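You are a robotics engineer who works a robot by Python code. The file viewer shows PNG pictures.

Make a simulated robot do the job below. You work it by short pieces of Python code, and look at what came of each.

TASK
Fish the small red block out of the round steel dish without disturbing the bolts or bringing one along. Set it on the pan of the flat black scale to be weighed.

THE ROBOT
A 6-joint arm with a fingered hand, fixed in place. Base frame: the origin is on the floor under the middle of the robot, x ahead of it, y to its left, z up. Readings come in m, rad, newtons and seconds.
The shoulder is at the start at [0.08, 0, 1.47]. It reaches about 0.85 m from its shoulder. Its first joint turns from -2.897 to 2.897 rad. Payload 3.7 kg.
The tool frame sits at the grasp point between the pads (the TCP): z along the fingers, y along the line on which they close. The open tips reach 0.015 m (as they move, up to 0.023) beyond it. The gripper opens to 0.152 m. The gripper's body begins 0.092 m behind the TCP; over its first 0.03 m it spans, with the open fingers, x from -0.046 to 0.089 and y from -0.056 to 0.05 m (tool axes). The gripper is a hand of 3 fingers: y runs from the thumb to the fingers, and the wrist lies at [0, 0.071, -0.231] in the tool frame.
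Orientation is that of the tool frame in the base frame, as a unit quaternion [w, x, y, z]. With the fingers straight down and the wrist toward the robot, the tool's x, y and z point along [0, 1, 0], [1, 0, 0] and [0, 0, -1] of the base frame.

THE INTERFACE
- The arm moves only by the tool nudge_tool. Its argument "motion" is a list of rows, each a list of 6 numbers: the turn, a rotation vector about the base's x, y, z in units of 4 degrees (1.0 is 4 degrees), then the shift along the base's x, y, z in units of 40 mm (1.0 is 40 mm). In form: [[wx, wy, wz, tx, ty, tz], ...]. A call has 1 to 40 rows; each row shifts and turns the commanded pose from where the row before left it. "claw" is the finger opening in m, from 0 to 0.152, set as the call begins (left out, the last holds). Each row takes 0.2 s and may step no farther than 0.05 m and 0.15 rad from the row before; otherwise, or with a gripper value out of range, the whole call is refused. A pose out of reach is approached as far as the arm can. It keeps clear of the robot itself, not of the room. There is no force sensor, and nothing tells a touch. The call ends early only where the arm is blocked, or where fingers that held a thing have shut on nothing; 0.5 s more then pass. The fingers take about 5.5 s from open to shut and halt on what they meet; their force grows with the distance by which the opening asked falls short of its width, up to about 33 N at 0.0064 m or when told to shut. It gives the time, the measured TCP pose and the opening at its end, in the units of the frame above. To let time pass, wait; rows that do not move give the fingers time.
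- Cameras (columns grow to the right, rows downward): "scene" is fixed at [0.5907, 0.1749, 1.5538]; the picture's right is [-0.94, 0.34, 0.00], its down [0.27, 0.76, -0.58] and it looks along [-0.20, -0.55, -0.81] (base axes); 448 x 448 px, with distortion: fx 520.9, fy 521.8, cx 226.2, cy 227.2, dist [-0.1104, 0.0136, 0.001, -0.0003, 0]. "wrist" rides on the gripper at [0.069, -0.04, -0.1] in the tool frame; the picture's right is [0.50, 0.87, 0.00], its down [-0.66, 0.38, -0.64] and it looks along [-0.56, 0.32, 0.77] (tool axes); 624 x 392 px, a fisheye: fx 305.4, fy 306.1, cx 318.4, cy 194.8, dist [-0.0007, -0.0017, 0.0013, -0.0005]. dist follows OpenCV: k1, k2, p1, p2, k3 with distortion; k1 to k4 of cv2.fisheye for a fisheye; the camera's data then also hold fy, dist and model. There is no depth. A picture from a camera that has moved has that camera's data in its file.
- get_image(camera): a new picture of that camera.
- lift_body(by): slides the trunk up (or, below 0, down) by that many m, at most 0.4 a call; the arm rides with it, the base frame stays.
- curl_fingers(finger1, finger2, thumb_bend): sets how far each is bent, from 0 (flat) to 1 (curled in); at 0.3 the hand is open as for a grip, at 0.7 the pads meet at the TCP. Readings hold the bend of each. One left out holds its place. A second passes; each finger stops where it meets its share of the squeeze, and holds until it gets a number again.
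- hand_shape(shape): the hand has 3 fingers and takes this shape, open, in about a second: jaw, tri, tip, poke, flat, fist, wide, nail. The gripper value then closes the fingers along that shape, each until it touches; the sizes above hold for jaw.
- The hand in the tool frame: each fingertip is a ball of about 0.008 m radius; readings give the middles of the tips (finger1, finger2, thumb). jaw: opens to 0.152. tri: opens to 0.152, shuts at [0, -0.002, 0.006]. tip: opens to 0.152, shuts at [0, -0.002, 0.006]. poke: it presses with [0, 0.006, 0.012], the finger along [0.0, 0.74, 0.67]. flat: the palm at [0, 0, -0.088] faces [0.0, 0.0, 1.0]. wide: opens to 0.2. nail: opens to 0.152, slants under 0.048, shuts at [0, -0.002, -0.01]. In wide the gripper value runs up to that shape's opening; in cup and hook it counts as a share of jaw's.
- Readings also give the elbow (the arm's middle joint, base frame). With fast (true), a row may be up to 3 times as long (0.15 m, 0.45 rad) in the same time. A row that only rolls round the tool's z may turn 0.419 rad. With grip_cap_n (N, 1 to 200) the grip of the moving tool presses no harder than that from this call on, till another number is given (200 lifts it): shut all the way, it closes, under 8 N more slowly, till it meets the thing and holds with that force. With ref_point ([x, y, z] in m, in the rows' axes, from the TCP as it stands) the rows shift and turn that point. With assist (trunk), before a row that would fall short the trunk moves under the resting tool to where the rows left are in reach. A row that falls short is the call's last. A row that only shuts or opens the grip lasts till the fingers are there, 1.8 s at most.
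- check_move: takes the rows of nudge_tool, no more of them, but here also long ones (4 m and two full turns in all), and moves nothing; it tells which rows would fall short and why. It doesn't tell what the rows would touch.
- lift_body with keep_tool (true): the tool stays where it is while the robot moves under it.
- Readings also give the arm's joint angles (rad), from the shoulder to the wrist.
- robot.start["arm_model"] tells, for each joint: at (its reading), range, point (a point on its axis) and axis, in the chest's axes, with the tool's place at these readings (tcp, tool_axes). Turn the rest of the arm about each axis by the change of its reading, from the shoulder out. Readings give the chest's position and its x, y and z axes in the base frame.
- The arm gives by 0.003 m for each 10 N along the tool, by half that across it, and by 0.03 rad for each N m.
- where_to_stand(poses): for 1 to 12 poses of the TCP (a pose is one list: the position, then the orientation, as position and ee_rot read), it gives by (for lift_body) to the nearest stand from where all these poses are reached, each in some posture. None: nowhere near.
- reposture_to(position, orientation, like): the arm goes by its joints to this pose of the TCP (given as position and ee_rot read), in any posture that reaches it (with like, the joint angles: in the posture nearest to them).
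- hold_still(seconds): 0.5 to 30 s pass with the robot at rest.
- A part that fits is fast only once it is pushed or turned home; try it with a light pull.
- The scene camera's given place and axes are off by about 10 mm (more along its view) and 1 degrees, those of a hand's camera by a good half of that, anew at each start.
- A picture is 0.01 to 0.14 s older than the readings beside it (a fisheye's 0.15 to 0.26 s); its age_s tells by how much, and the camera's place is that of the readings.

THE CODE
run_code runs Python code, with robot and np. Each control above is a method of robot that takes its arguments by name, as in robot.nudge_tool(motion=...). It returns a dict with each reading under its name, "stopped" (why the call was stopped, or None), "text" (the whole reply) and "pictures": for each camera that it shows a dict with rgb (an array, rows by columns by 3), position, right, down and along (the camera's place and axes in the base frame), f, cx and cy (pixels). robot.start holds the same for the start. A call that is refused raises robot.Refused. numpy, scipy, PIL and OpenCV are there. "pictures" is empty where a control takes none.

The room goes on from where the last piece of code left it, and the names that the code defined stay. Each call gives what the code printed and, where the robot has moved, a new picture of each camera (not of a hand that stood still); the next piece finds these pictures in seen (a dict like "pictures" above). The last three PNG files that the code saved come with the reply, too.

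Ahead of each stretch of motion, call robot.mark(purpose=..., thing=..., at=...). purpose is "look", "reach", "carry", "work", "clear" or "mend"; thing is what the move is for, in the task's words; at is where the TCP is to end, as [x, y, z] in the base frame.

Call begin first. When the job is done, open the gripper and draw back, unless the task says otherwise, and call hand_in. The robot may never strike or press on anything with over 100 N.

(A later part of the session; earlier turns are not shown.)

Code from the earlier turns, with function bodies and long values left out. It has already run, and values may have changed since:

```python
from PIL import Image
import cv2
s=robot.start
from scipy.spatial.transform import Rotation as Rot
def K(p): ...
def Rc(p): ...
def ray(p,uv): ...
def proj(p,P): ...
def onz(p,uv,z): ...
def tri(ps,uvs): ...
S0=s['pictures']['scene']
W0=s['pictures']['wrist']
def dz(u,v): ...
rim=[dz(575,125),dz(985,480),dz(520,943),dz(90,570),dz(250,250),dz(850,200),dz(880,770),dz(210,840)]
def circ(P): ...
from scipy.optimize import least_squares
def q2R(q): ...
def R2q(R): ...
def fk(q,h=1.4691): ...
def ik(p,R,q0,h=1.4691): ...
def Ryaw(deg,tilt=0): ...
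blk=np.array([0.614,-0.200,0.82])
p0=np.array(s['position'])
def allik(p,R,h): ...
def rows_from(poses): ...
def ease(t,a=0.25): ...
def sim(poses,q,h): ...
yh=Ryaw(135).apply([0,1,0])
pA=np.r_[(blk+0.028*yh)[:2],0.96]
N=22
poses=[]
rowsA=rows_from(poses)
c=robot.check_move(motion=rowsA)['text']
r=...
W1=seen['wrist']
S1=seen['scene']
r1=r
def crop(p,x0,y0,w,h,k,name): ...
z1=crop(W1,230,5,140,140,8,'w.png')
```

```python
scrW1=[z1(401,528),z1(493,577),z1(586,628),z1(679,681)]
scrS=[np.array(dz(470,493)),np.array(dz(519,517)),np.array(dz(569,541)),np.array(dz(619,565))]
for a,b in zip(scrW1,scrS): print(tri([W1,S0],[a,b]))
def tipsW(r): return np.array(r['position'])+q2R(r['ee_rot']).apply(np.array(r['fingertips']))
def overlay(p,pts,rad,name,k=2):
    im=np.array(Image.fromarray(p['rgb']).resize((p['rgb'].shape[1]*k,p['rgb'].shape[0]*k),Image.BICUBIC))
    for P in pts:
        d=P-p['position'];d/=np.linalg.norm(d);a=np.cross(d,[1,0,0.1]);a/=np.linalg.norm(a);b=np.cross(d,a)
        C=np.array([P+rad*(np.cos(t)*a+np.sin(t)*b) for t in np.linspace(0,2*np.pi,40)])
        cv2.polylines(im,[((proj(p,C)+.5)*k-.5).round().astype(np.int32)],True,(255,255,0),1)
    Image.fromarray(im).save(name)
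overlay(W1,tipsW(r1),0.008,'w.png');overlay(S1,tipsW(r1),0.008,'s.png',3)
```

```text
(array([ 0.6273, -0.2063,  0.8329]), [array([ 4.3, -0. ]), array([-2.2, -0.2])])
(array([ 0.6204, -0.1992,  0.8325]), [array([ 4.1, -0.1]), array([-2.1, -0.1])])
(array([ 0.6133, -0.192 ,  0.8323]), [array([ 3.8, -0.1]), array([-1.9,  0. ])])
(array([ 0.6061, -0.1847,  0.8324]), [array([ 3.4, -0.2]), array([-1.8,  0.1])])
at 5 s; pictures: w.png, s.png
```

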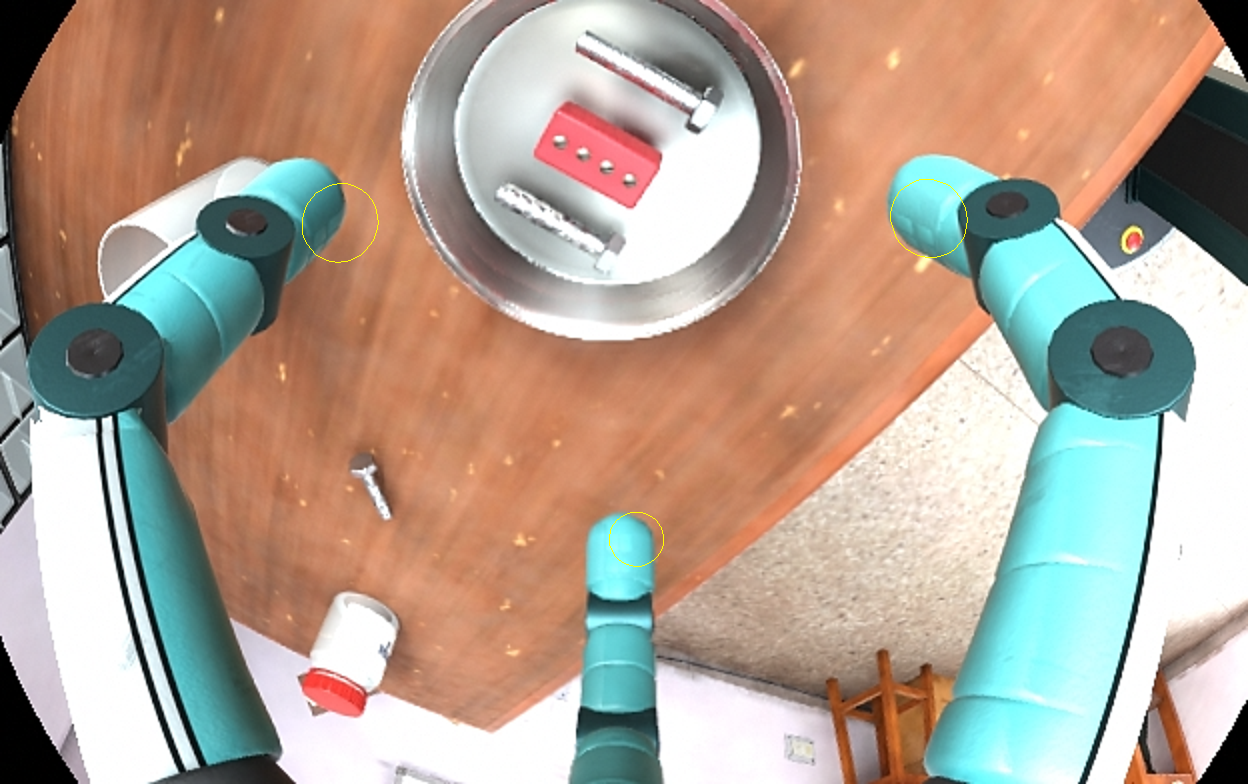

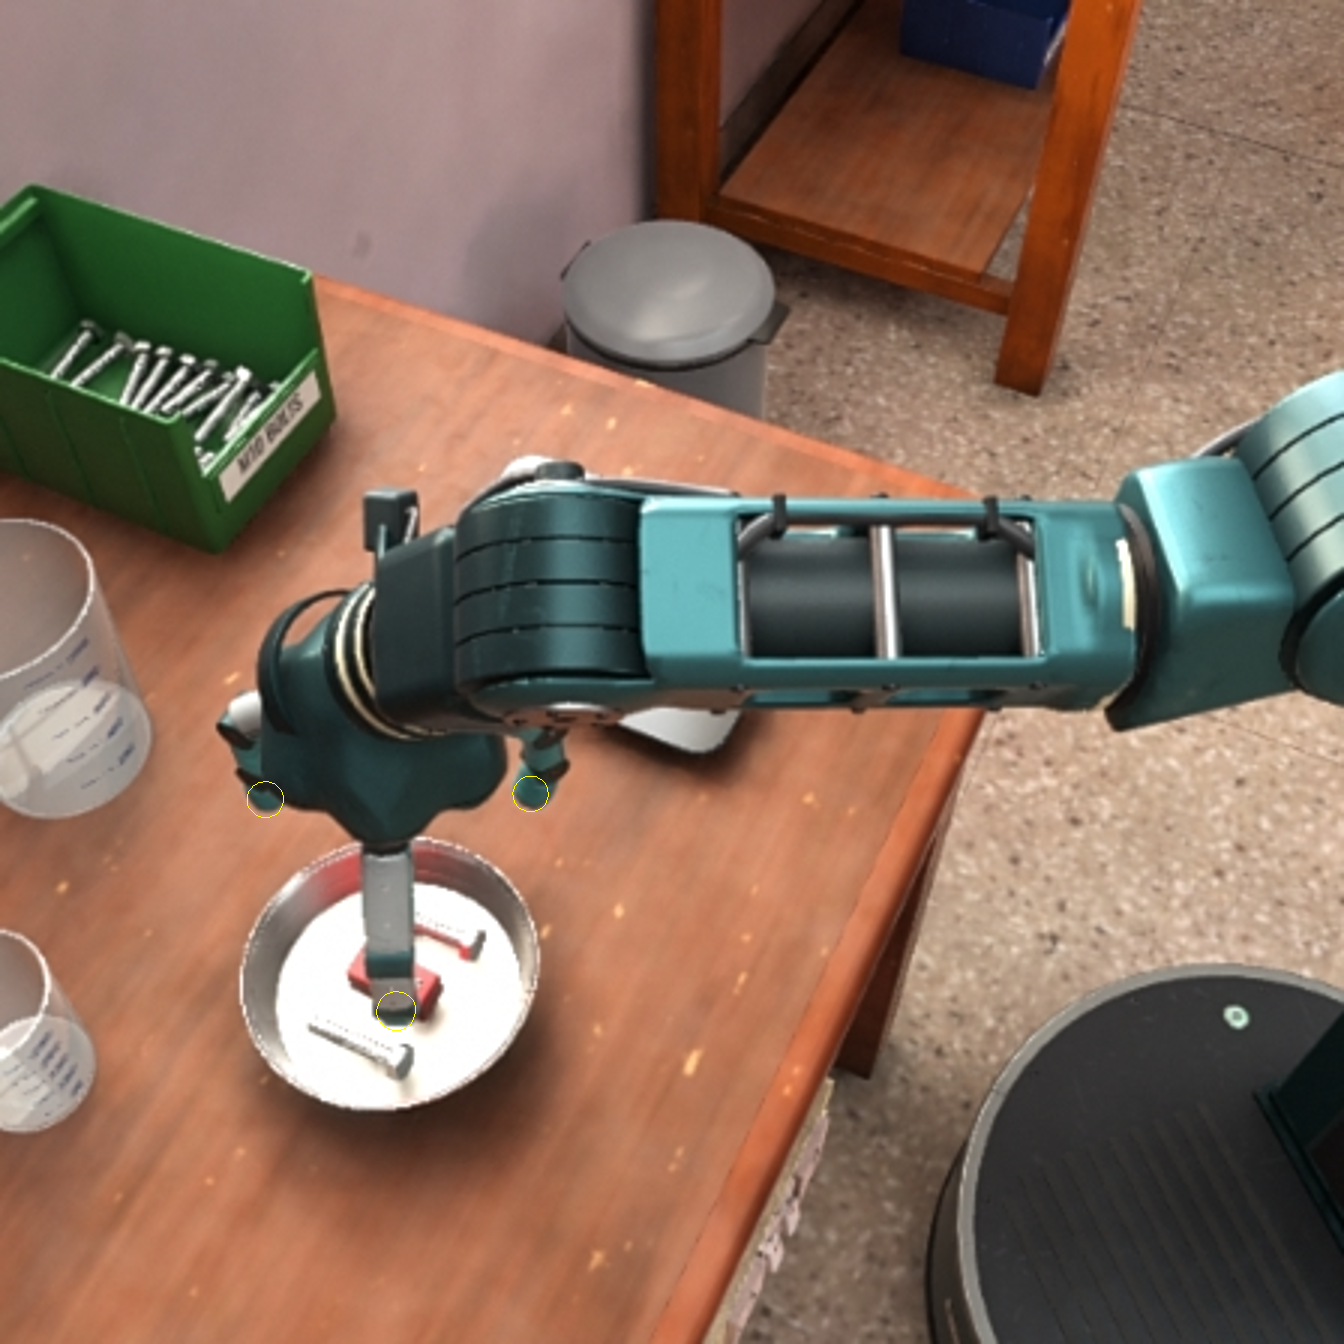

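```python
robot.mark(purpose='reach',thing='small red block',at=[0.594,-0.178,0.825])
r2=robot.curl_fingers(finger1=0.695,finger2=0.695);print(r2['text'])
W2=robot.get_image(camera='wrist')['pictures']['wrist'];S2=robot.get_image(camera='scene')['pictures']['scene']
r3=robot.lift_body(by=-0.08);print(r3['text'])
```

```text
clock: 6.2
position: [0.5943, -0.1812, 0.9596]
ee_rot: [0.022, -0.382, 0.922, -0.05]
gripper_width: 0.0614
shape: fingers
bend: [0.67, 0.67, 0.41]
fingertips: [[0.012, 0.0072, 0.0078], [-0.0116, 0.0074, 0.007], [0.0007, -0.0691, 0.0063]]
joint angles: [0.251, 0.511, 0.0, 1.161, -0.452, -0.99, -2.491]
elbow: [0.2715, -0.0489, 1.1912]
trunk travel left (down, up): [-0.83, 0.01]
chest position: [-0.0, 0.0004, 1.4691]
chest axes: [[1.0, 0.0, 0.0], [0.0, 1.0, 0.0], [0.0, 0.0, 1.0]]
clock: 7.8
position: [0.5946, -0.1822, 0.8788]
ee_rot: [0.022, -0.382, 0.922, -0.05]
gripper_width: 0.0589
shape: fingers
bend: [0.69, 0.69, 0.41]
fingertips: [[0.0087, 0.0048, 0.0059], [-0.0095, 0.0053, 0.0062], [0.0007, -0.0691, 0.0063]]
joint angles: [0.253, 0.511, 0.0, 1.161, -0.452, -0.99, -2.492]
elbow: [0.2724, -0.0502, 1.1086]
trunk travel left (down, up): [-0.75, 0.09]
chest position: [-0.0004, -0.0, 1.3895]
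chest axes: [[1.0, 0.0, 0.0], [0.0, 1.0, 0.0], [0.0, 0.0, 1.0]]
at 8 s; pictures: scene, wrist
```

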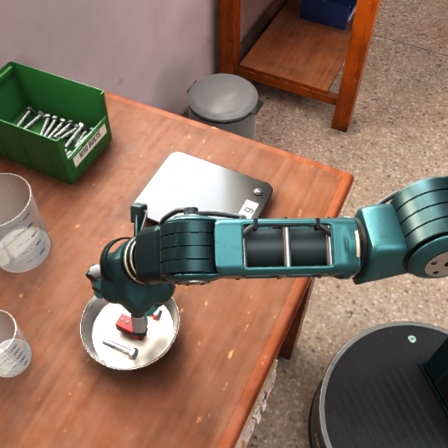

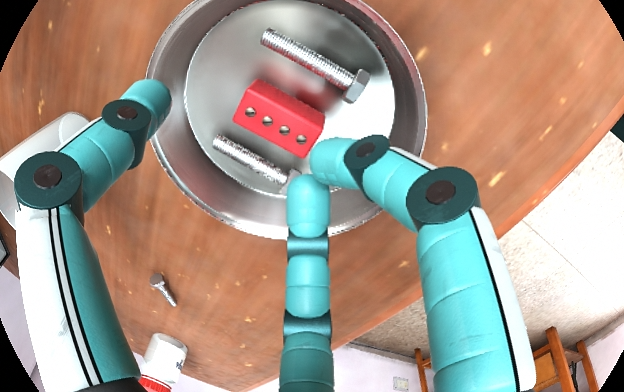

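```python
W3=seen['wrist'];S3=seen['scene']
z3=crop(W3,200,20,190,200,6,'a.png')
z3f=crop(W3,0,0,624,392,2,'b.png')
z3t=crop(W3,90,60,100,100,8,'c.png')
```

```text
at 8 s; pictures: a.png, b.png, c.png
```

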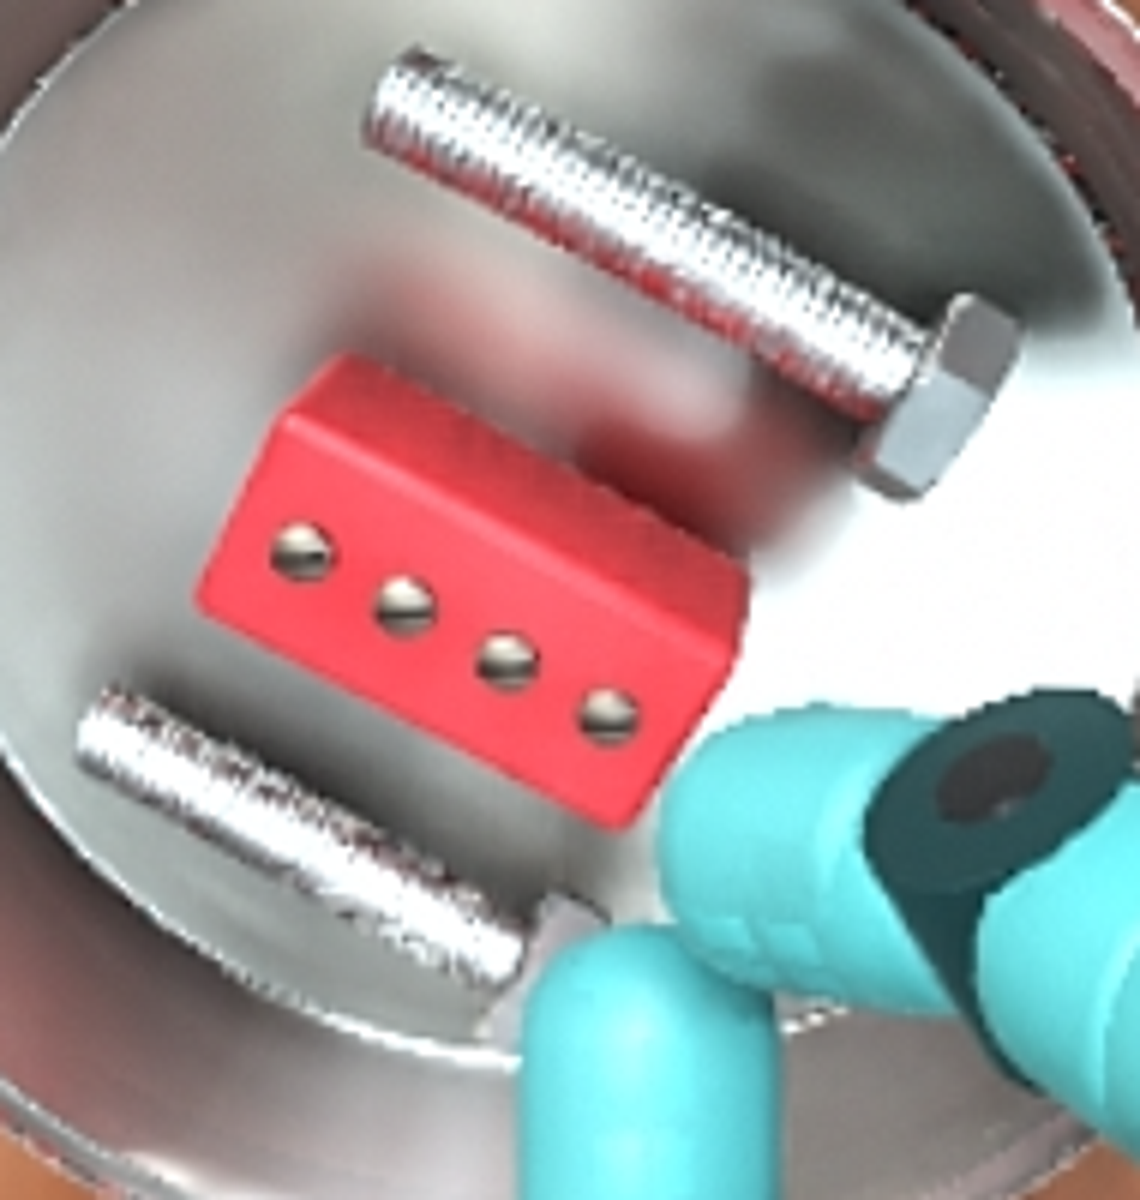

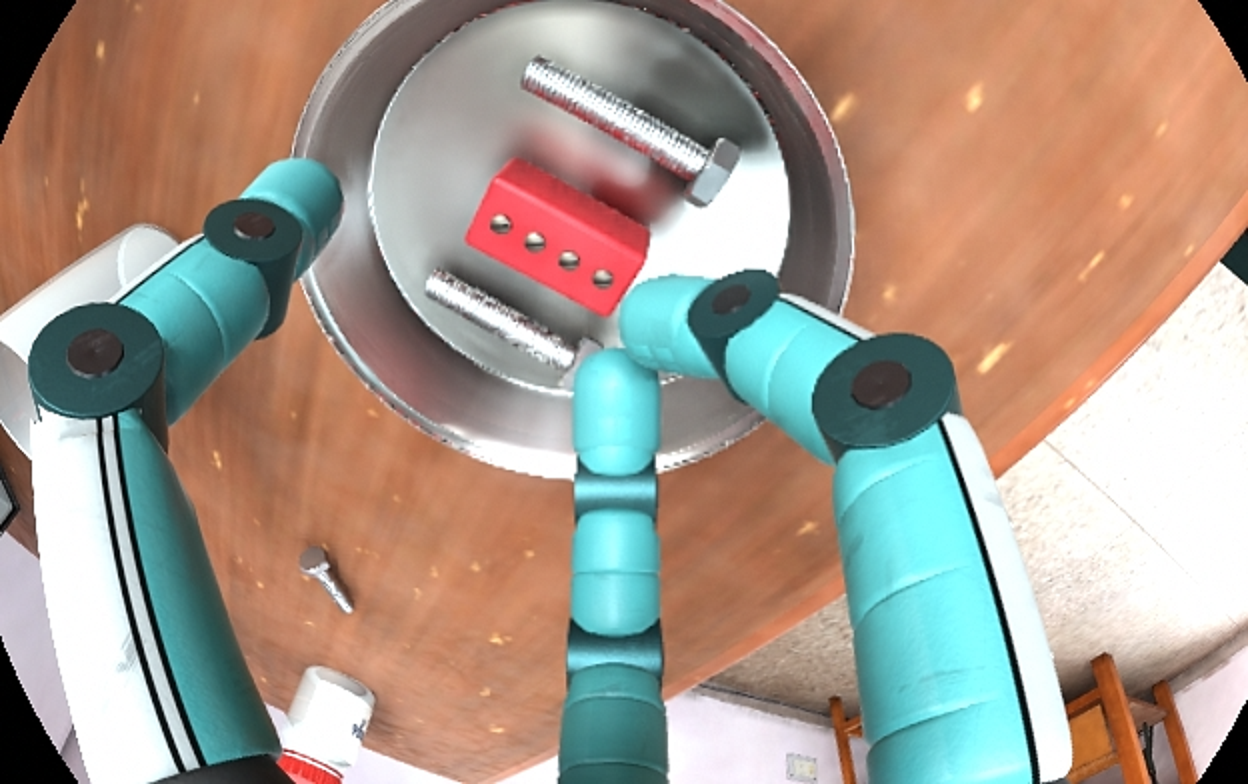

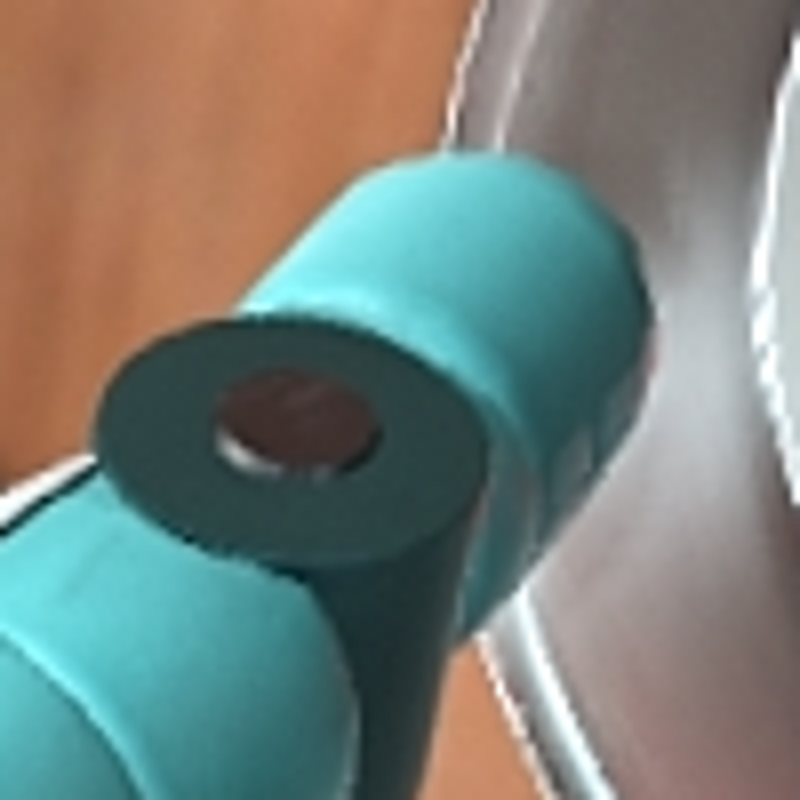

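```python
from scipy import ndimage as ndi
def up(uv,k): return (np.array(uv,float)+.5)/k-.5
def refine(p,uv,w=4):
    g=p['rgb'].astype(float)[:,:,:2].mean(2);g=g-ndi.median_filter(g,15)
    uv=np.array(uv,float)
    for it in range(3):
        x,y=uv.round().astype(int);Y,X=np.mgrid[max(y-w,0):y+w+1,x-w:x+w+1];a=g[Y,X];a=np.clip(a-0.35*a.max(),0,None)
        uv=np.array([(a*X).sum(),(a*Y).sum()])/a.sum()
    return uv
def teal(p):
    a=p['rgb'].astype(float);return (a[:,:,1]+a[:,:,2])/2-a[:,:,0]
def sil(p,c,a0,a1,rmax=30):
    T=teal(p);out=[]
    for a in np.radians(np.linspace(a0,a1,9)):
        rr=np.arange(3,rmax,0.1);x=c[0]+rr*np.cos(a);y=c[1]-rr*np.sin(a)
        v=ndi.map_coordinates(T,[y,x],order=1);i=np.argmax(v<15)
        hi=v[max(i-25,0)];lo=v[min(i+20,len(v)-1)];j=max(i-25,0)+np.argmax(v[max(i-25,0):]<(hi+lo)/2)
        out.append([x[j],y[j]])
    return np.array(out)
views={'W0':(W0,s),'W1':(W1,r1),'W3':(W3,r3),'S0':(S0,s),'S1':(S1,r1)}
sils=[('W0',2,sil(W0,(120,86),-20,110)),('W0',0,sil(W0,(499,84),70,200)),('W0',1,sil(W0,(310,288),10,170)),
('W1',2,sil(W1,(153,99),-20,100)),('W1',0,sil(W1,(464,97),80,200)),('W1',1,sil(W1,(310,273),10,170)),
('W3',2,sil(W3,(152,99),-20,100)),('W3',0,sil(W3,(331,160),115,210)),('W3',1,sil(W3,(308,195),85,170)),
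('S1',0,sil(S1,(177,263),170,320,12)),('S0',1,sil(S0,(305,354),170,300,12))]
fl=[{'W1':(893,58),'W3':(975,97),'S0':(618,910)},{'W1':(797,68),'W3':(845,105),'S0':(547,932)},
{'W3':(992,357),'S0':(692,1062),'W0':(808,691)},{'W1':(1049,78),'W3':(1126,201),'S0':(756,974)},
{'W1':(788,411),'W3':(808,528),'S0':(597,1260)},{'W1':(520,540),'W3':(497,639)},{'W1':(219,14),'W3':(100,49),'S0':(62,887)},
{'W1':(1010,157),'W3':(1090,268),'S0':(756,1036)},{'W1':(508,460),'W3':(476,567)},{'W1':(554,444),'W3':(530,554)}]
fl=[{k:refine(views[k][0],up(v,3 if k[0]=='S' else 2),3 if k[0]=='S' else 6) for k,v in f.items()} for i,f in enumerate(fl) if i!=7]
scrW3=[z3(302,551),z3(405,606),z3(507,661),z3(608,716)]
pts=[{'W1':a,'W3':b,'S0':c} for a,b,c in zip(scrW1,scrW3,scrS)]
def fixW(p,x):
    q=dict(p);R=Rc(p);q['position']=p['position']+R@x[:3];R=R@Rot.from_rotvec(x[3:6]).as_matrix()
    q['right'],q['down'],q['along']=R.T;return q
def cam(k,x): return fixW(views[k][0],x[:6] if k[0]=='W' else x[6:12])
def res(x,show=False):
    C={k:cam(k,x) for k in views};o=[x[:3]/.005,x[3:6]/.01,x[6:9]/.01,x[9:12]/.017,[(x[13]-.008)/.0005]]
    for k,i,uv in sils:
        P=tipsW(views[k][1])[i]-C[k]['position'];d=ray(C[k],uv)
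        e=np.linalg.norm(np.cross(d,P),axis=1)-x[13];o.append(e/(.0015 if k[0]=='W' else .003))
        if show: print(k,i,(e*1000).round(1))
    n=14
    for f in fl:
        P=np.r_[x[n:n+2],x[12]];n+=2
        e=np.concatenate([proj(C[k],P)[0]-uv for k,uv in f.items()]);o.append(e/.7)
        if show: print(P,e.round(1))
    for f in pts:
        P=x[n:n+3];n+=3
        e=np.concatenate([proj(C[k],P)[0]-uv for k,uv in f.items()]);o.append(e/.7)
        if show: print(P,e.round(1))
    return np.concatenate(o)
def solve(show=True):
    x0=np.r_[np.zeros(12),0.805,0.008]
    for f in fl: k=list(f)[0];x0=np.r_[x0,onz(views[k][0],f[k],0.805)[0,:2]]
    for f in pts: k=list(f)[0];x0=np.r_[x0,onz(views[k][0],f[k],0.83)[0]]
    so=least_squares(res,x0,loss='soft_l1',x_scale=0.01);res(so.x,show)
    sd=np.sqrt(np.diag(np.linalg.inv(so.jac.T@so.jac)))
    print(so.x[:14]);print(sd[:14],sd[-3:]);return so.x
X=solve()
overlay(cam('W3',X),tipsW(r3),X[13],'w.png')
```

```text
W0 2 [1.  1.  0.9 1.  1.  1.1 0.9 0.9 0.9]
W0 0 [ 1.2  0.9  0.6  0.4  0.2 -0.  -0.1 -0.   0. ]
W0 1 [ 2.   1.7  1.2  0.9  0.5  0.1 -0.2 -0.1  0. ]
W1 2 [ 0.4  0.2 -0.   0.1  0.   0.2  0.2  0.3  0.4]
W1 0 [-0.3 -0.5 -0.4 -0.5 -0.3 -0.4 -0.2  0.1  0.5]
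W1 1 [ 0.7  0.2 -0.5 -1.1 -0.9 -1.  -0.5  0.4  0.8]
W3 2 [-0.2 -0.7 -1.1 -1.4 -1.8 -2.  -2.  -1.9 -1.6]
W3 0 [-0.3  0.2 -0.   0.   0.3  0.4  0.4  0.7 -6.8]
W3 1 [-7.2 -1.4 -1.2 -0.8 -0.2  0.2  0.6  1.2  1.4]
S1 0 [ 0.4  0.1 -0.5 -0.7 -0.8 -0.6 -0.2 -0.1 -0. ]
S0 1 [1.  0.6 0.2 0.  0.1 0.1 0.2 0.3 0.1]
[ 0.4902 -0.2022  0.8003] [ 0.4 -0.  -0.3 -0.   0.   0.1]
[ 0.5324 -0.2035  0.8003] [ 0.7 -1.3 -1.1  0.3  2.3  0.4]
[ 0.4821 -0.1063  0.8003] [ 0.1 -0.3  0.2  0.4  0.2  0.1]
[ 0.4206 -0.1638  0.8003] [ -3.6  28.    8.9  -0.1  -0.4 -12.8]
[ 0.5588 -0.028   0.8003] [ 0.2  0.2 -0.1 -0.2 -0.1  0.1]
[0.7492 0.0556 0.8003] [ 0.1 -0.  -0.1  0. ]
[ 0.7785 -0.3157  0.8003] [-0.1  0.1 -0.  -0.   0.1 -0.1]
[ 0.727  -0.0197  0.8003] [ 0.1 -0.  -0.1  0.1]
[ 0.6919 -0.0287  0.8003] [ 0.1  0.  -0.1 -0. ]
[ 0.6257 -0.2002  0.8357] [-0.2 -0.1  0.2  0.1 -0.3 -0.1]
[ 0.6187 -0.1932  0.8356] [-0.   0.1  0.1 -0.1 -0.2 -0.1]
[ 0.6116 -0.1862  0.8356] [-0.   0.2  0.1 -0.1 -0.1 -0.1]
[ 0.6046 -0.1791  0.8355] [-0.1  0.1  0.1 -0.1 -0.1 -0.1]
[ 0.0024  0.0006  0.0092 -0.0083  0.0126  0.0009 -0.0043  0.0016 -0.0092
  0.0012  0.0054 -0.0086  0.8003  0.0084]
[0.0005 0.0007 0.0008 0.003  0.003  0.0025 0.0055 0.0062 0.0035 0.0077
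 0.0068 0.0038 0.001  0.0004] [0.0006 0.0007 0.0016]
at 8 s; pictures: w.png
```

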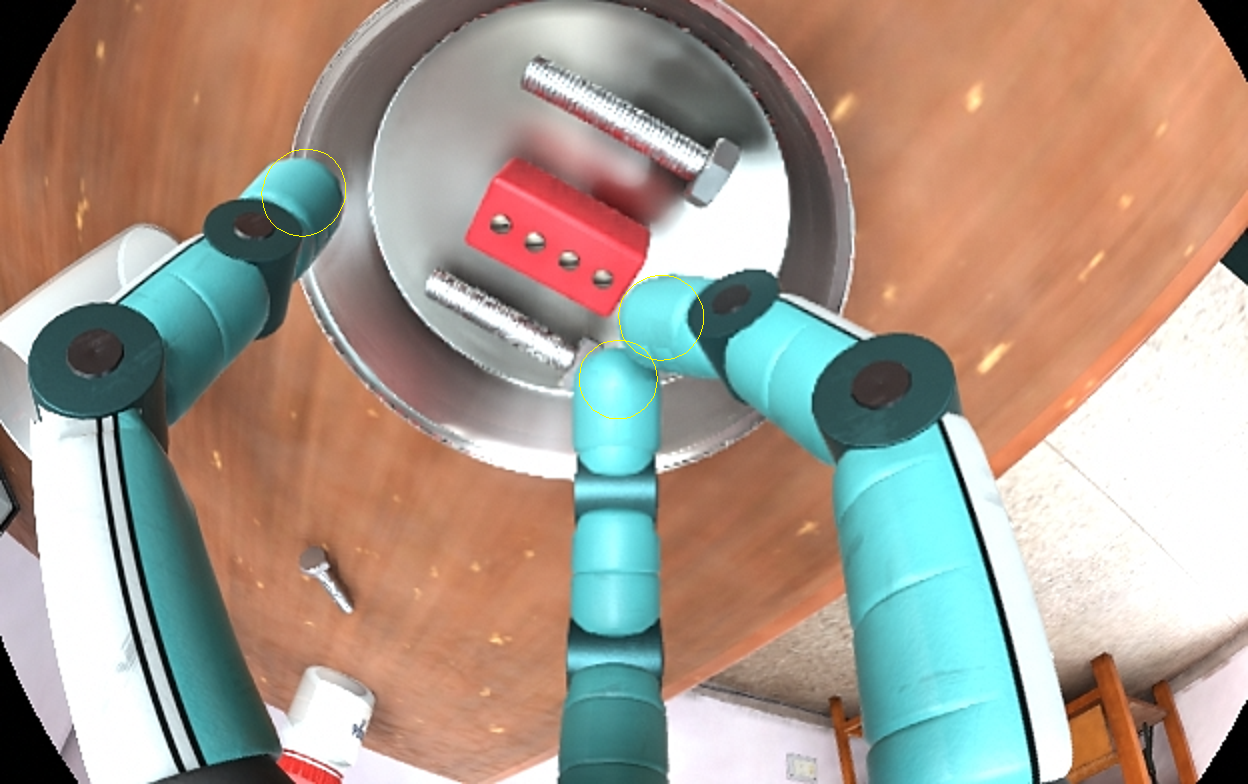

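```python
fl.pop(3); fl[1].pop('S0')
sils[7]=('W3',0,sils[7][2][:-1]);sils[8]=('W3',1,sils[8][2][1:])
X=solve(False);print(X[-12:].reshape(4,3))
C1,C3,CS=cam('W1',X),cam('W3',X),cam('S0',X)
print('top corners')
print(tri([C1,C3,CS],[z1(390,405),z1(0,0)*0+z3(280,416),np.array(dz(468,438))]))
print(tri([C1,C3,CS],[z1(800,622),z3(737,660),np.array(dz(692,540))]))
print(tri([C1,C3,CS],[z1(688,800),z3(622,838),np.array(dz(632,645))]))
print(tri([C1,C3,CS],[z1(290,582),z3(190,607),np.array(dz(410,535))]))
print('bottom');print(tri([C1,C3],[z1(430,360),z3(342,347)]));print(tri([C1,C3],[z1(812,570),z3(752,570)]))
def redsil(p,c,rmax):
    a=p['rgb'].astype(float);T=(a[:,:,0]-a[:,:,1])/(a[:,:,0]+10);out=[]
    for an in np.radians(np.arange(0,360,6)):
        rr=np.arange(rmax,2,-0.1);x=c[0]+rr*np.cos(an);y=c[1]-rr*np.sin(an)
        v=ndi.map_coordinates(T,[y,x],order=1);out.append([x[np.argmax(v>.35)],y[np.argmax(v>.35)]])
    return np.array(out)
# floor and rim circles
def fitc(obs,x0):
    f=lambda x: np.concatenate([np.linalg.norm(onz(c,uv,x[2])[:,:2]-x[:2],axis=1)-x[3] for c,uv in obs])
    so=least_squares(f,x0);return so.x,(so.fun*1000).round(1)
print('floor',fitc([(CS,[dz(590,262),dz(200,620),dz(300,372),dz(850,372),dz(932,540),dz(222,755)]),
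 (C1,[z1(270,0),z1(100,160),z1(0,380),z1(80,820),z1(330,1030),z1(620,1098),z1(900,1035),z1(1110,850),z1(1110,225),z1(930,50)]),
 (C3,up([(368,200),(410,75),(500,10),(700,30),(790,190),(410,315),(540,392)],2))],[.615,-.19,.81,.064]))
print('rim',fitc([(CS,rim),(C1,up([(401,140),(801,150),(620,340),(463,0),(725,0)],2)),(C3,up([(855,240),(294,140),(380,0),(742,0),(560,477),(365,385),(730,450)],2))],[.615,-.19,.84,.075]))
scr=X[-12:].reshape(4,3);bc=scr.mean(0);ax=scr[3]-scr[0];ax[2]=0;ax/=np.linalg.norm(ax);lat=np.cross(ax,[0,0,-1]);print(bc,np.degrees(np.arctan2(ax[1],ax[0])))
def box(c,L,Wd,H,ax=ax,upv=np.array([0,0,1.])):
    lat=np.cross(ax,-upv)
    return np.array([c+ax*L/2*a+lat*Wd/2*b-upv*H*h for h in (0,1) for a,b in ((-1,1),(1,1),(1,-1),(-1,-1))])
def drawbox(p,B,x0,y0,w,h,k,name):
    im=np.array(Image.fromarray(p['rgb'][y0:y0+h,x0:x0+w]).resize((w*k,h*k),Image.BICUBIC))
    uv=((proj(p,B)-[x0,y0]+.5)*k-.5).round().astype(int)
    for a,b in ((0,1),(1,2),(2,3),(3,0),(4,5),(5,6),(6,7),(7,4),(0,4),(1,5),(2,6),(3,7)): cv2.line(im,tuple(map(int,uv[a])),tuple(map(int,uv[b])),(0,0,255),1)
    Image.fromarray(im).save(name)
B=box(bc-[0,0,.0005],.044,.02,.02)
drawbox(C3,B,200,50,160,140,6,'a.png');drawbox(CS,B,105,300,55,55,14,'b.png');drawbox(C1,B,250,35,100,90,8,'c.png')
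```

```text
[ 0.0023  0.0002  0.0097 -0.0079  0.0128  0.0009 -0.004   0.0013 -0.0086
  0.0003  0.0051 -0.0075  0.7996  0.0087]
[0.0005 0.0007 0.0009 0.003  0.003  0.0025 0.0055 0.0062 0.0036 0.0078
 0.0068 0.0038 0.0011 0.0004] [0.0006 0.0007 0.0017]
[[ 0.6258 -0.2004  0.835 ]
 [ 0.6187 -0.1933  0.8349]
 [ 0.6117 -0.1863  0.8349]
 [ 0.6046 -0.1792  0.8348]]
top corners
(array([ 0.6238, -0.2117,  0.8329]), [array([-0.2, -0.1]), array([1.1, 0.2]), array([-0.2, -0.1])])
(array([ 0.5924, -0.1812,  0.832 ]), [array([0.2, 0.6]), array([ 0.9, -0.9]), array([-0.4, -0. ])])
(array([ 0.607 , -0.1659,  0.8321]), [array([0.5, 0.6]), array([ 0.9, -0.8]), array([-0.6, -0. ])])
(array([ 0.6379, -0.1974,  0.833 ]), [array([0.4, 0.2]), array([ 1.4, -0.1]), array([-0.7, -0.2])])
bottom
(array([ 0.6228, -0.2129,  0.8168]), [array([-0.2, -0.2]), array([0.3, 0.2])])
(array([ 0.592 , -0.1826,  0.8164]), [array([-0.2, -0. ]), array([0.3, 0. ])])
floor (array([ 0.615 , -0.1893,  0.8143,  0.0632]), array([-0.7, -0.6,  1.5, -0.8,  0.9,  0.6,  1. , -0.3, -0.9, -0.5, -1. ,
       -0.5,  0.4,  0.2, -0.6, -1.2,  0.1, -0.7, -0.1,  2.1, -0.2,  1.5,
        0.2]))
rim (array([ 0.6148, -0.1898,  0.8414,  0.0757]), array([-1. , -0.8, -0. , -0.1, -1.3,  1.3, -0.3,  0.3, -0.4, -0.9,  0. ,
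        1.6, -0.1, -0.8, -0.6,  0.6,  1. , -0.4,  0.1,  1.7]))
[ 0.6152 -0.1898  0.8349] 135.00311426308917
at 8 s; pictures: a.png, b.png, c.png
```

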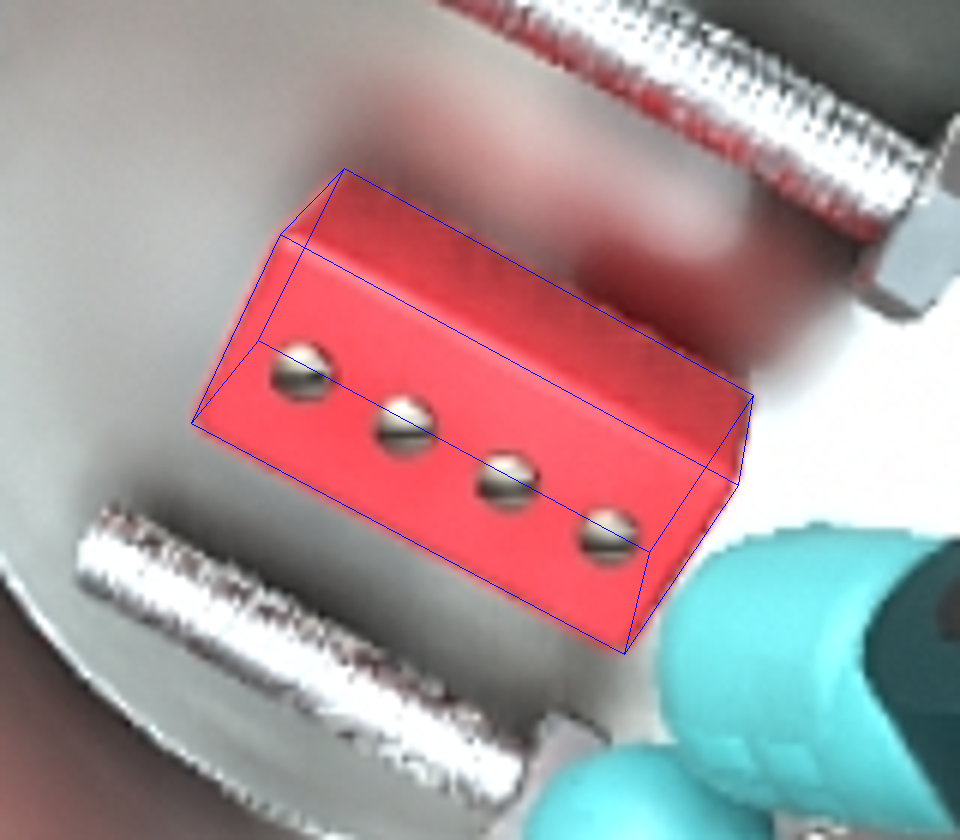

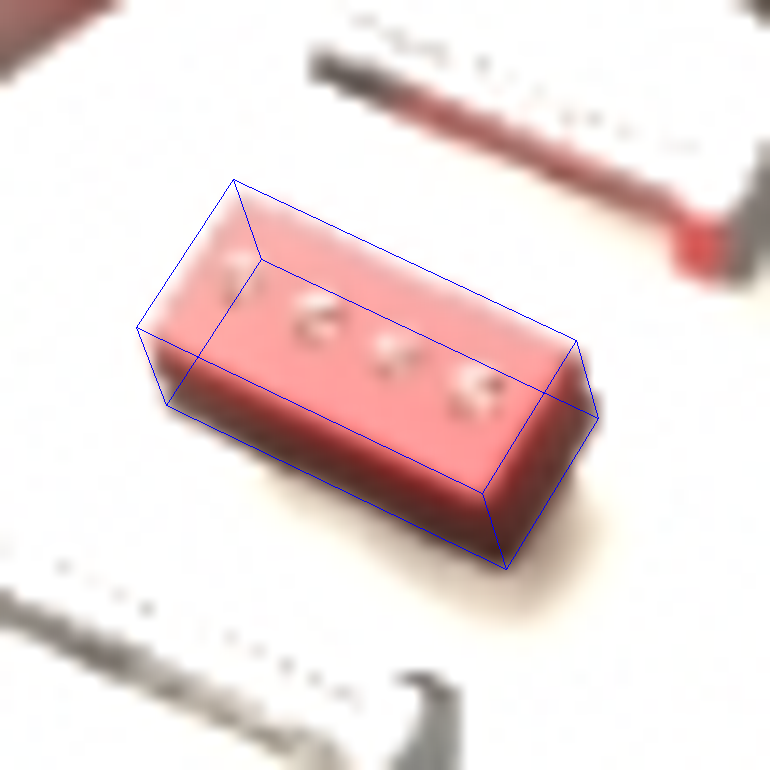

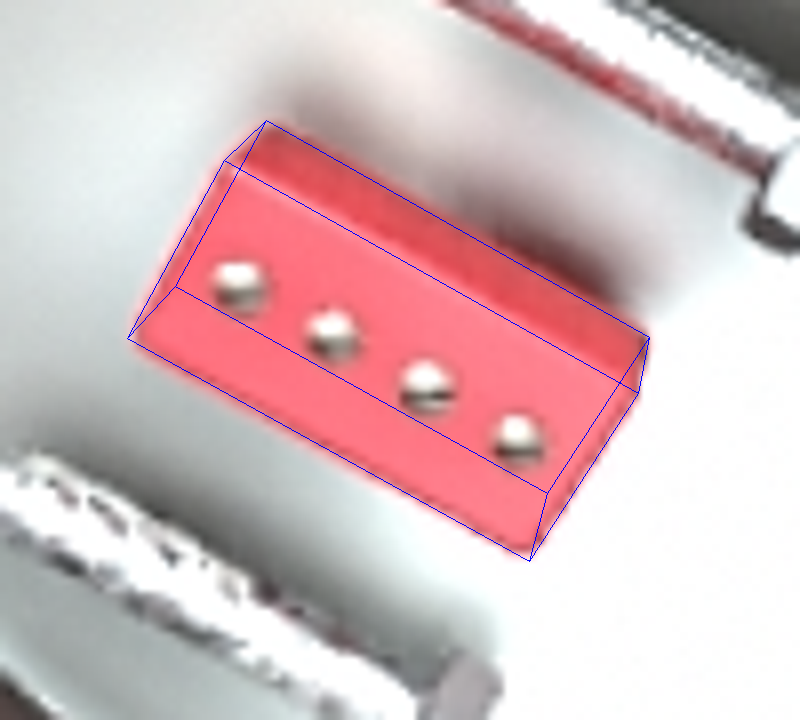

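```python
from scipy.spatial.transform import Slerp
def line(r,p1,R1,n,a=0.3):
    pa=np.array(r['position']);Ra=q2R(r['ee_rot']);sl=Slerp([0,1],Rot.concatenate([Ra,R1]))
    return [(pa+(p1-pa)*t,sl(t)) for t in [float(ease(i/n,a)) for i in range(n+1)]]
pB=np.r_[(bc+ax*0.032)[:2],0.861];pG=np.r_[(bc+ax*0.0278)[:2],0.8325]
ps=line(r3,pB,Ryaw(135),5)
c=robot.check_move(motion=rows_from(ps+[(pG,Ryaw(135))]))['text'];print(c)
if c.startswith('every row'):
    robot.mark(purpose='reach',thing='small red block',at=[float(v) for v in pG])
    r4=robot.nudge_tool(motion=rows_from(ps),grip_cap_n=8);print(r4['text'],pB)
```

```text
every row is in reach
fingertips at the last pose, as now bent (base frame): [[0.586, -0.173, 0.827], [0.599, -0.16, 0.827], [0.645, -0.219, 0.826]]
clock: 9.2
position: [0.5927, -0.1673, 0.8614]
ee_rot: [-0.002, -0.383, 0.924, 0.0]
gripper_width: 0.0589
shape: fingers
bend: [0.69, 0.69, 0.41]
fingertips: [[0.0087, 0.0048, 0.0059], [-0.0095, 0.0053, 0.0062], [0.0007, -0.0691, 0.0063]]
joint angles: [0.248, 0.576, 0.0, 1.012, -0.401, -1.004, -2.491]
elbow: [0.2907, -0.0545, 1.1231]
joints allow a turn about the tool's z of: [0.873, -0.349]
trunk travel left (down, up): [-0.75, 0.09]
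chest position: [-0.0002, -0.0002, 1.3896]
chest axes: [[1.0, 0.0, -0.0001], [0.0, 1.0, 0.0002], [0.0001, -0.0002, 1.0]] [ 0.5926 -0.1672  0.861 ]
at 9 s; pictures: scene, wrist
```

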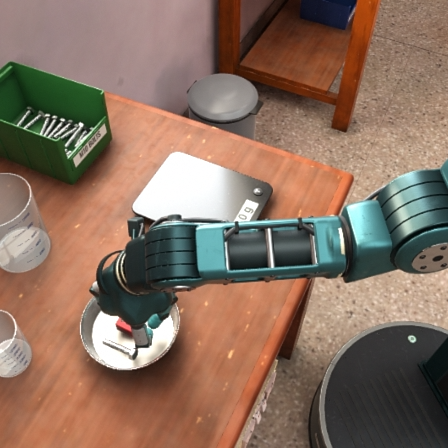

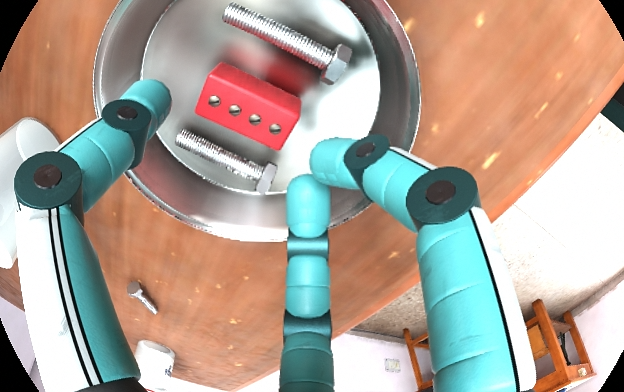

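```python
W4=seen['wrist'];S4=seen['scene'];views['W4']=(W4,r4);C4=cam('W4',X)
def screw(p,uv,w=9):
    a=p['rgb'].astype(float);T=(a[:,:,0]-a[:,:,1]);uv=np.array(uv)
    for it in range(3):
        x,y=uv.round().astype(int);Y,X_=np.mgrid[y-w:y+w+1,x-w:x+w+1];m=np.clip((130-T[Y,X_])/80,0,1)*((X_-uv[0])**2+(Y-uv[1])**2<w*w)
        uv=np.array([(m*X_).sum(),(m*Y).sum()])/m.sum()
    return uv
pr=proj(C4,scr);ob=np.array([screw(W4,u) for u in pr]);print(ob-pr)
for f,o in zip(pts,ob): f['W4']=o
n=14
for f in fl:
    u=proj(C4,np.r_[X[n:n+2],X[12]])[0];n+=2
    if 10<u[0]<610 and 10<u[1]<380: o=refine(W4,u,6);print(u,o-u); f.update({'W4':o} if np.abs(o-u).max()<3 else {})
X=solve(False);scr=X[-12:].reshape(4,3);bc=scr.mean(0);print(bc)
C4=cam('W4',X)
drawbox(C4,box(bc-[0,0,.001],.045,.021,.019),110,0,290,230,4,'a.png')
crop(S4,70,250,130,130,7,'b.png')
print('block in tool',q2R(r4['ee_rot']).inv().apply(bc-r4['position']))
```

```text
[[ 0.1385  0.4649]
 [ 0.0767  0.5583]
 [-0.2606  0.5725]
 [-0.5321  0.5012]]
[480.3012  19.3277] [-0.8936  1.6144]
[407.1329  25.258 ] [-2.5778  0.7667]
[489.6362 160.6042] [-1.5496  1.0554]
[393.5855 254.0203] [-0.6939  0.2366]
[233.4232 321.4493] [-0.3619 -0.342 ]
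[218.3486 286.318 ] [-0.21   -0.3695]
[246.2813 277.5548] [-0.3043 -0.0882]
[ 0.0027 -0.0003  0.0094 -0.01    0.0108 -0.0005 -0.0028  0.0015 -0.0088
  0.0003  0.0035 -0.0071  0.7995  0.0087]
[0.0005 0.0007 0.0008 0.0027 0.0026 0.0024 0.0054 0.0062 0.0036 0.0077
 0.0066 0.0038 0.001  0.0004] [0.0005 0.0007 0.0016]
[ 0.6154 -0.1897  0.8346]
block in tool [-0.0003 -0.0319  0.0268]
at 9 s; pictures: a.png, b.png
```

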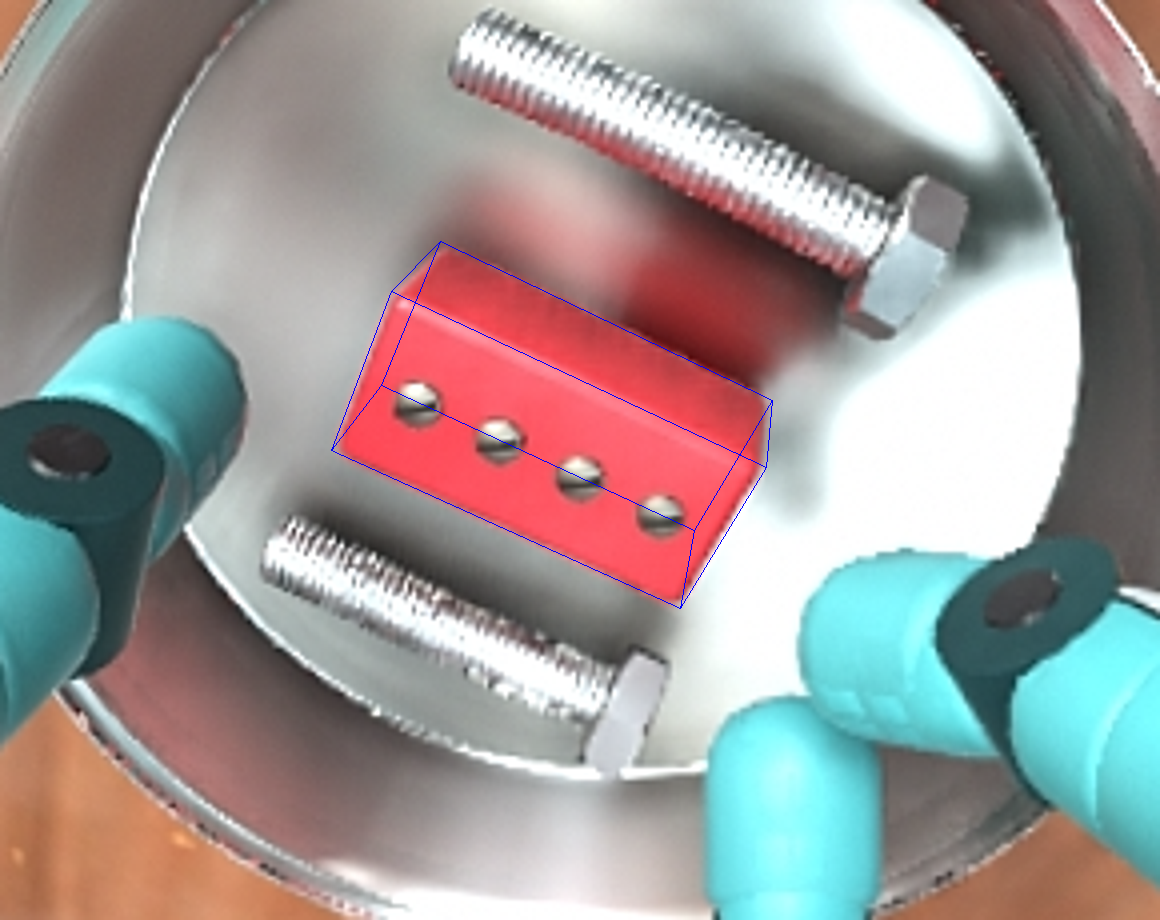

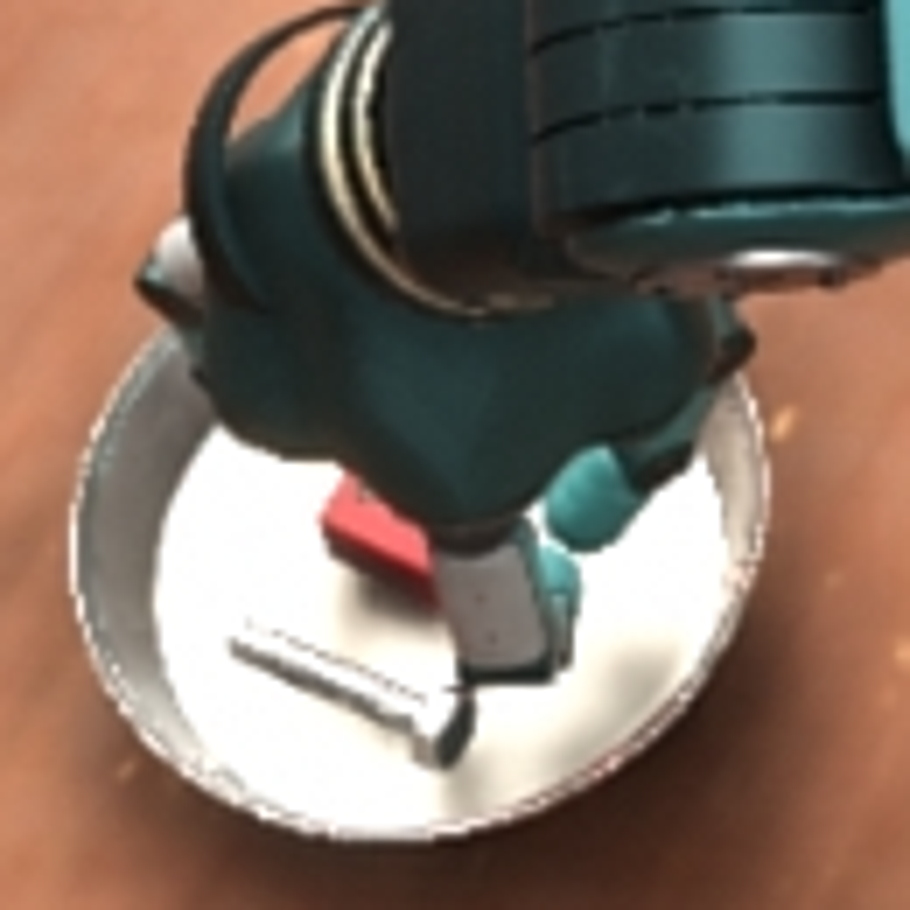

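```python
R4=q2R(r4['ee_rot']);o=R4.inv().apply(C4['position']-r4['position'])
er=np.array([.866,.5,0]);en=np.array([.5,-.866,0]);J=[]
for uv in ([365.1,148.9],[440,192]):
    d=R4.inv().apply(ray(C4,uv)[0]);P=o+d*(0.0105-o@en)/(d@en);J.append((P@er,P[2]));print('joint r,z',J[-1])
za=lambda u,v: np.array([110,0])+up((u,v),4)
C1,C3,CS=cam('W1',X),cam('W3',X),cam('S0',X)
h1=tri([C1,C3,C4,CS],[z1(978,402),z3(940,398),za(905,258),np.array(dz(790,447))]);h2=tri([C1,C4,CS],[z1(602,972),za(625,715),np.array(dz(570,797))]);print(h1,h2)
pG=np.r_[(bc+ax*0.0278)[:2],0.8325]
for h,sg in ((h1[0],1),(h2[0],-1)):
    ht=Ryaw(135).inv().apply(h-pG);e=np.array([.866*sg,.5,0])
    ch=[e*.01+[0,0,.006]]+[e*a+[0,0,b] for a,b in J]
    seg=np.vstack([np.linspace(ch[i],ch[i+1],30) for i in range(2)])
    print(ht,'gap',np.linalg.norm(seg-ht,axis=1).min()-.0095-.0095)
```

```text
joint r,z (np.float64(0.027521354778624097), np.float64(-0.013526561735117001))
joint r,z (np.float64(0.04253127287283837), np.float64(-0.0429328603707675))
(array([ 0.5718, -0.1973,  0.8222]), [array([ 0.5, -0.2]), array([-0.3,  0.5]), array([ 0.4, -0.4]), array([-0.3,  0.1])]) (array([ 0.623 , -0.1465,  0.8232]), [array([-0. ,  0.4]), array([-0.2, -0.5]), array([ 0.1, -0. ])])
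[ 0.0362 -0.0023  0.0103] gap 0.007906000267233567
[-0.036  -0.0025  0.0093] gap 0.007376190318279187
at 9 s; pictures: none, as the robot has not moved
```

```python
pa=np.array(r4['position']);n=6;ps=[]
for i in range(n+1):
    t=float(ease(i/n,0.3));p=pa+(pG-pa)*np.array([t**2.5,t**2.5,t]);ps.append((p,R4))
robot.mark(purpose='reach',thing='small red block',at=[float(v) for v in pG])
r5=robot.nudge_tool(motion=rows_from(ps));print(r5['text'],pG)
W5=robot.get_image(camera='wrist')['pictures']['wrist'];crop(W5,110,0,290,260,4,'a.png')
bt=q2R(r5['ee_rot']).inv().apply(bc-r5['position']);print(bt)
if r5['stopped'] is None and abs(bt[0])<.0015 and abs(bt[2]+.002)<.002:
    r6=robot.curl_fingers(finger1=0.7,finger2=0.7,thumb_bend=0.56);print(r6['text'])
```

```text
clock: 10.7
position: [0.5954, -0.1702, 0.8331]
ee_rot: [-0.001, -0.383, 0.924, -0.001]
gripper_width: 0.0589
shape: fingers
bend: [0.69, 0.69, 0.41]
fingertips: [[0.0087, 0.0048, 0.0059], [-0.0095, 0.0053, 0.0062], [0.0007, -0.0691, 0.0063]]
joint angles: [0.251, 0.62, 0.0, 0.822, -0.445, -0.867, -2.419]
elbow: [0.3004, -0.0552, 1.131]
joints allow a turn about the tool's z of: [0.524, -0.349]
trunk travel left (down, up): [-0.75, 0.09]
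chest position: [-0.0004, -0.0001, 1.3896]
chest axes: [[1.0, 0.0, 0.0], [0.0, 1.0, 0.0001], [0.0, -0.0001, 1.0]] [ 0.5957 -0.1701  0.8325]
[-0.0003 -0.028  -0.0014]
clock: 12.0
position: [0.5953, -0.1699, 0.8331]
ee_rot: [-0.001, -0.383, 0.924, -0.001]
gripper_width: 0.0426
shape: fingers
bend: [0.69, 0.69, 0.48]
fingertips: [[0.0077, 0.0057, 0.0066], [-0.0077, 0.0047, 0.0063], [0.0, -0.0532, 0.0066]]
joint angles: [0.251, 0.618, 0.0, 0.824, -0.445, -0.869, -2.419]
elbow: [0.2974, -0.0581, 1.1323]
trunk travel left (down, up): [-0.75, 0.09]
chest position: [-0.0003, -0.0001, 1.3896]
chest axes: [[1.0, 0.0, -0.0001], [0.0, 1.0, 0.0001], [0.0001, -0.0001, 1.0]]
at 12 s; pictures: scene, wrist, a.png
```

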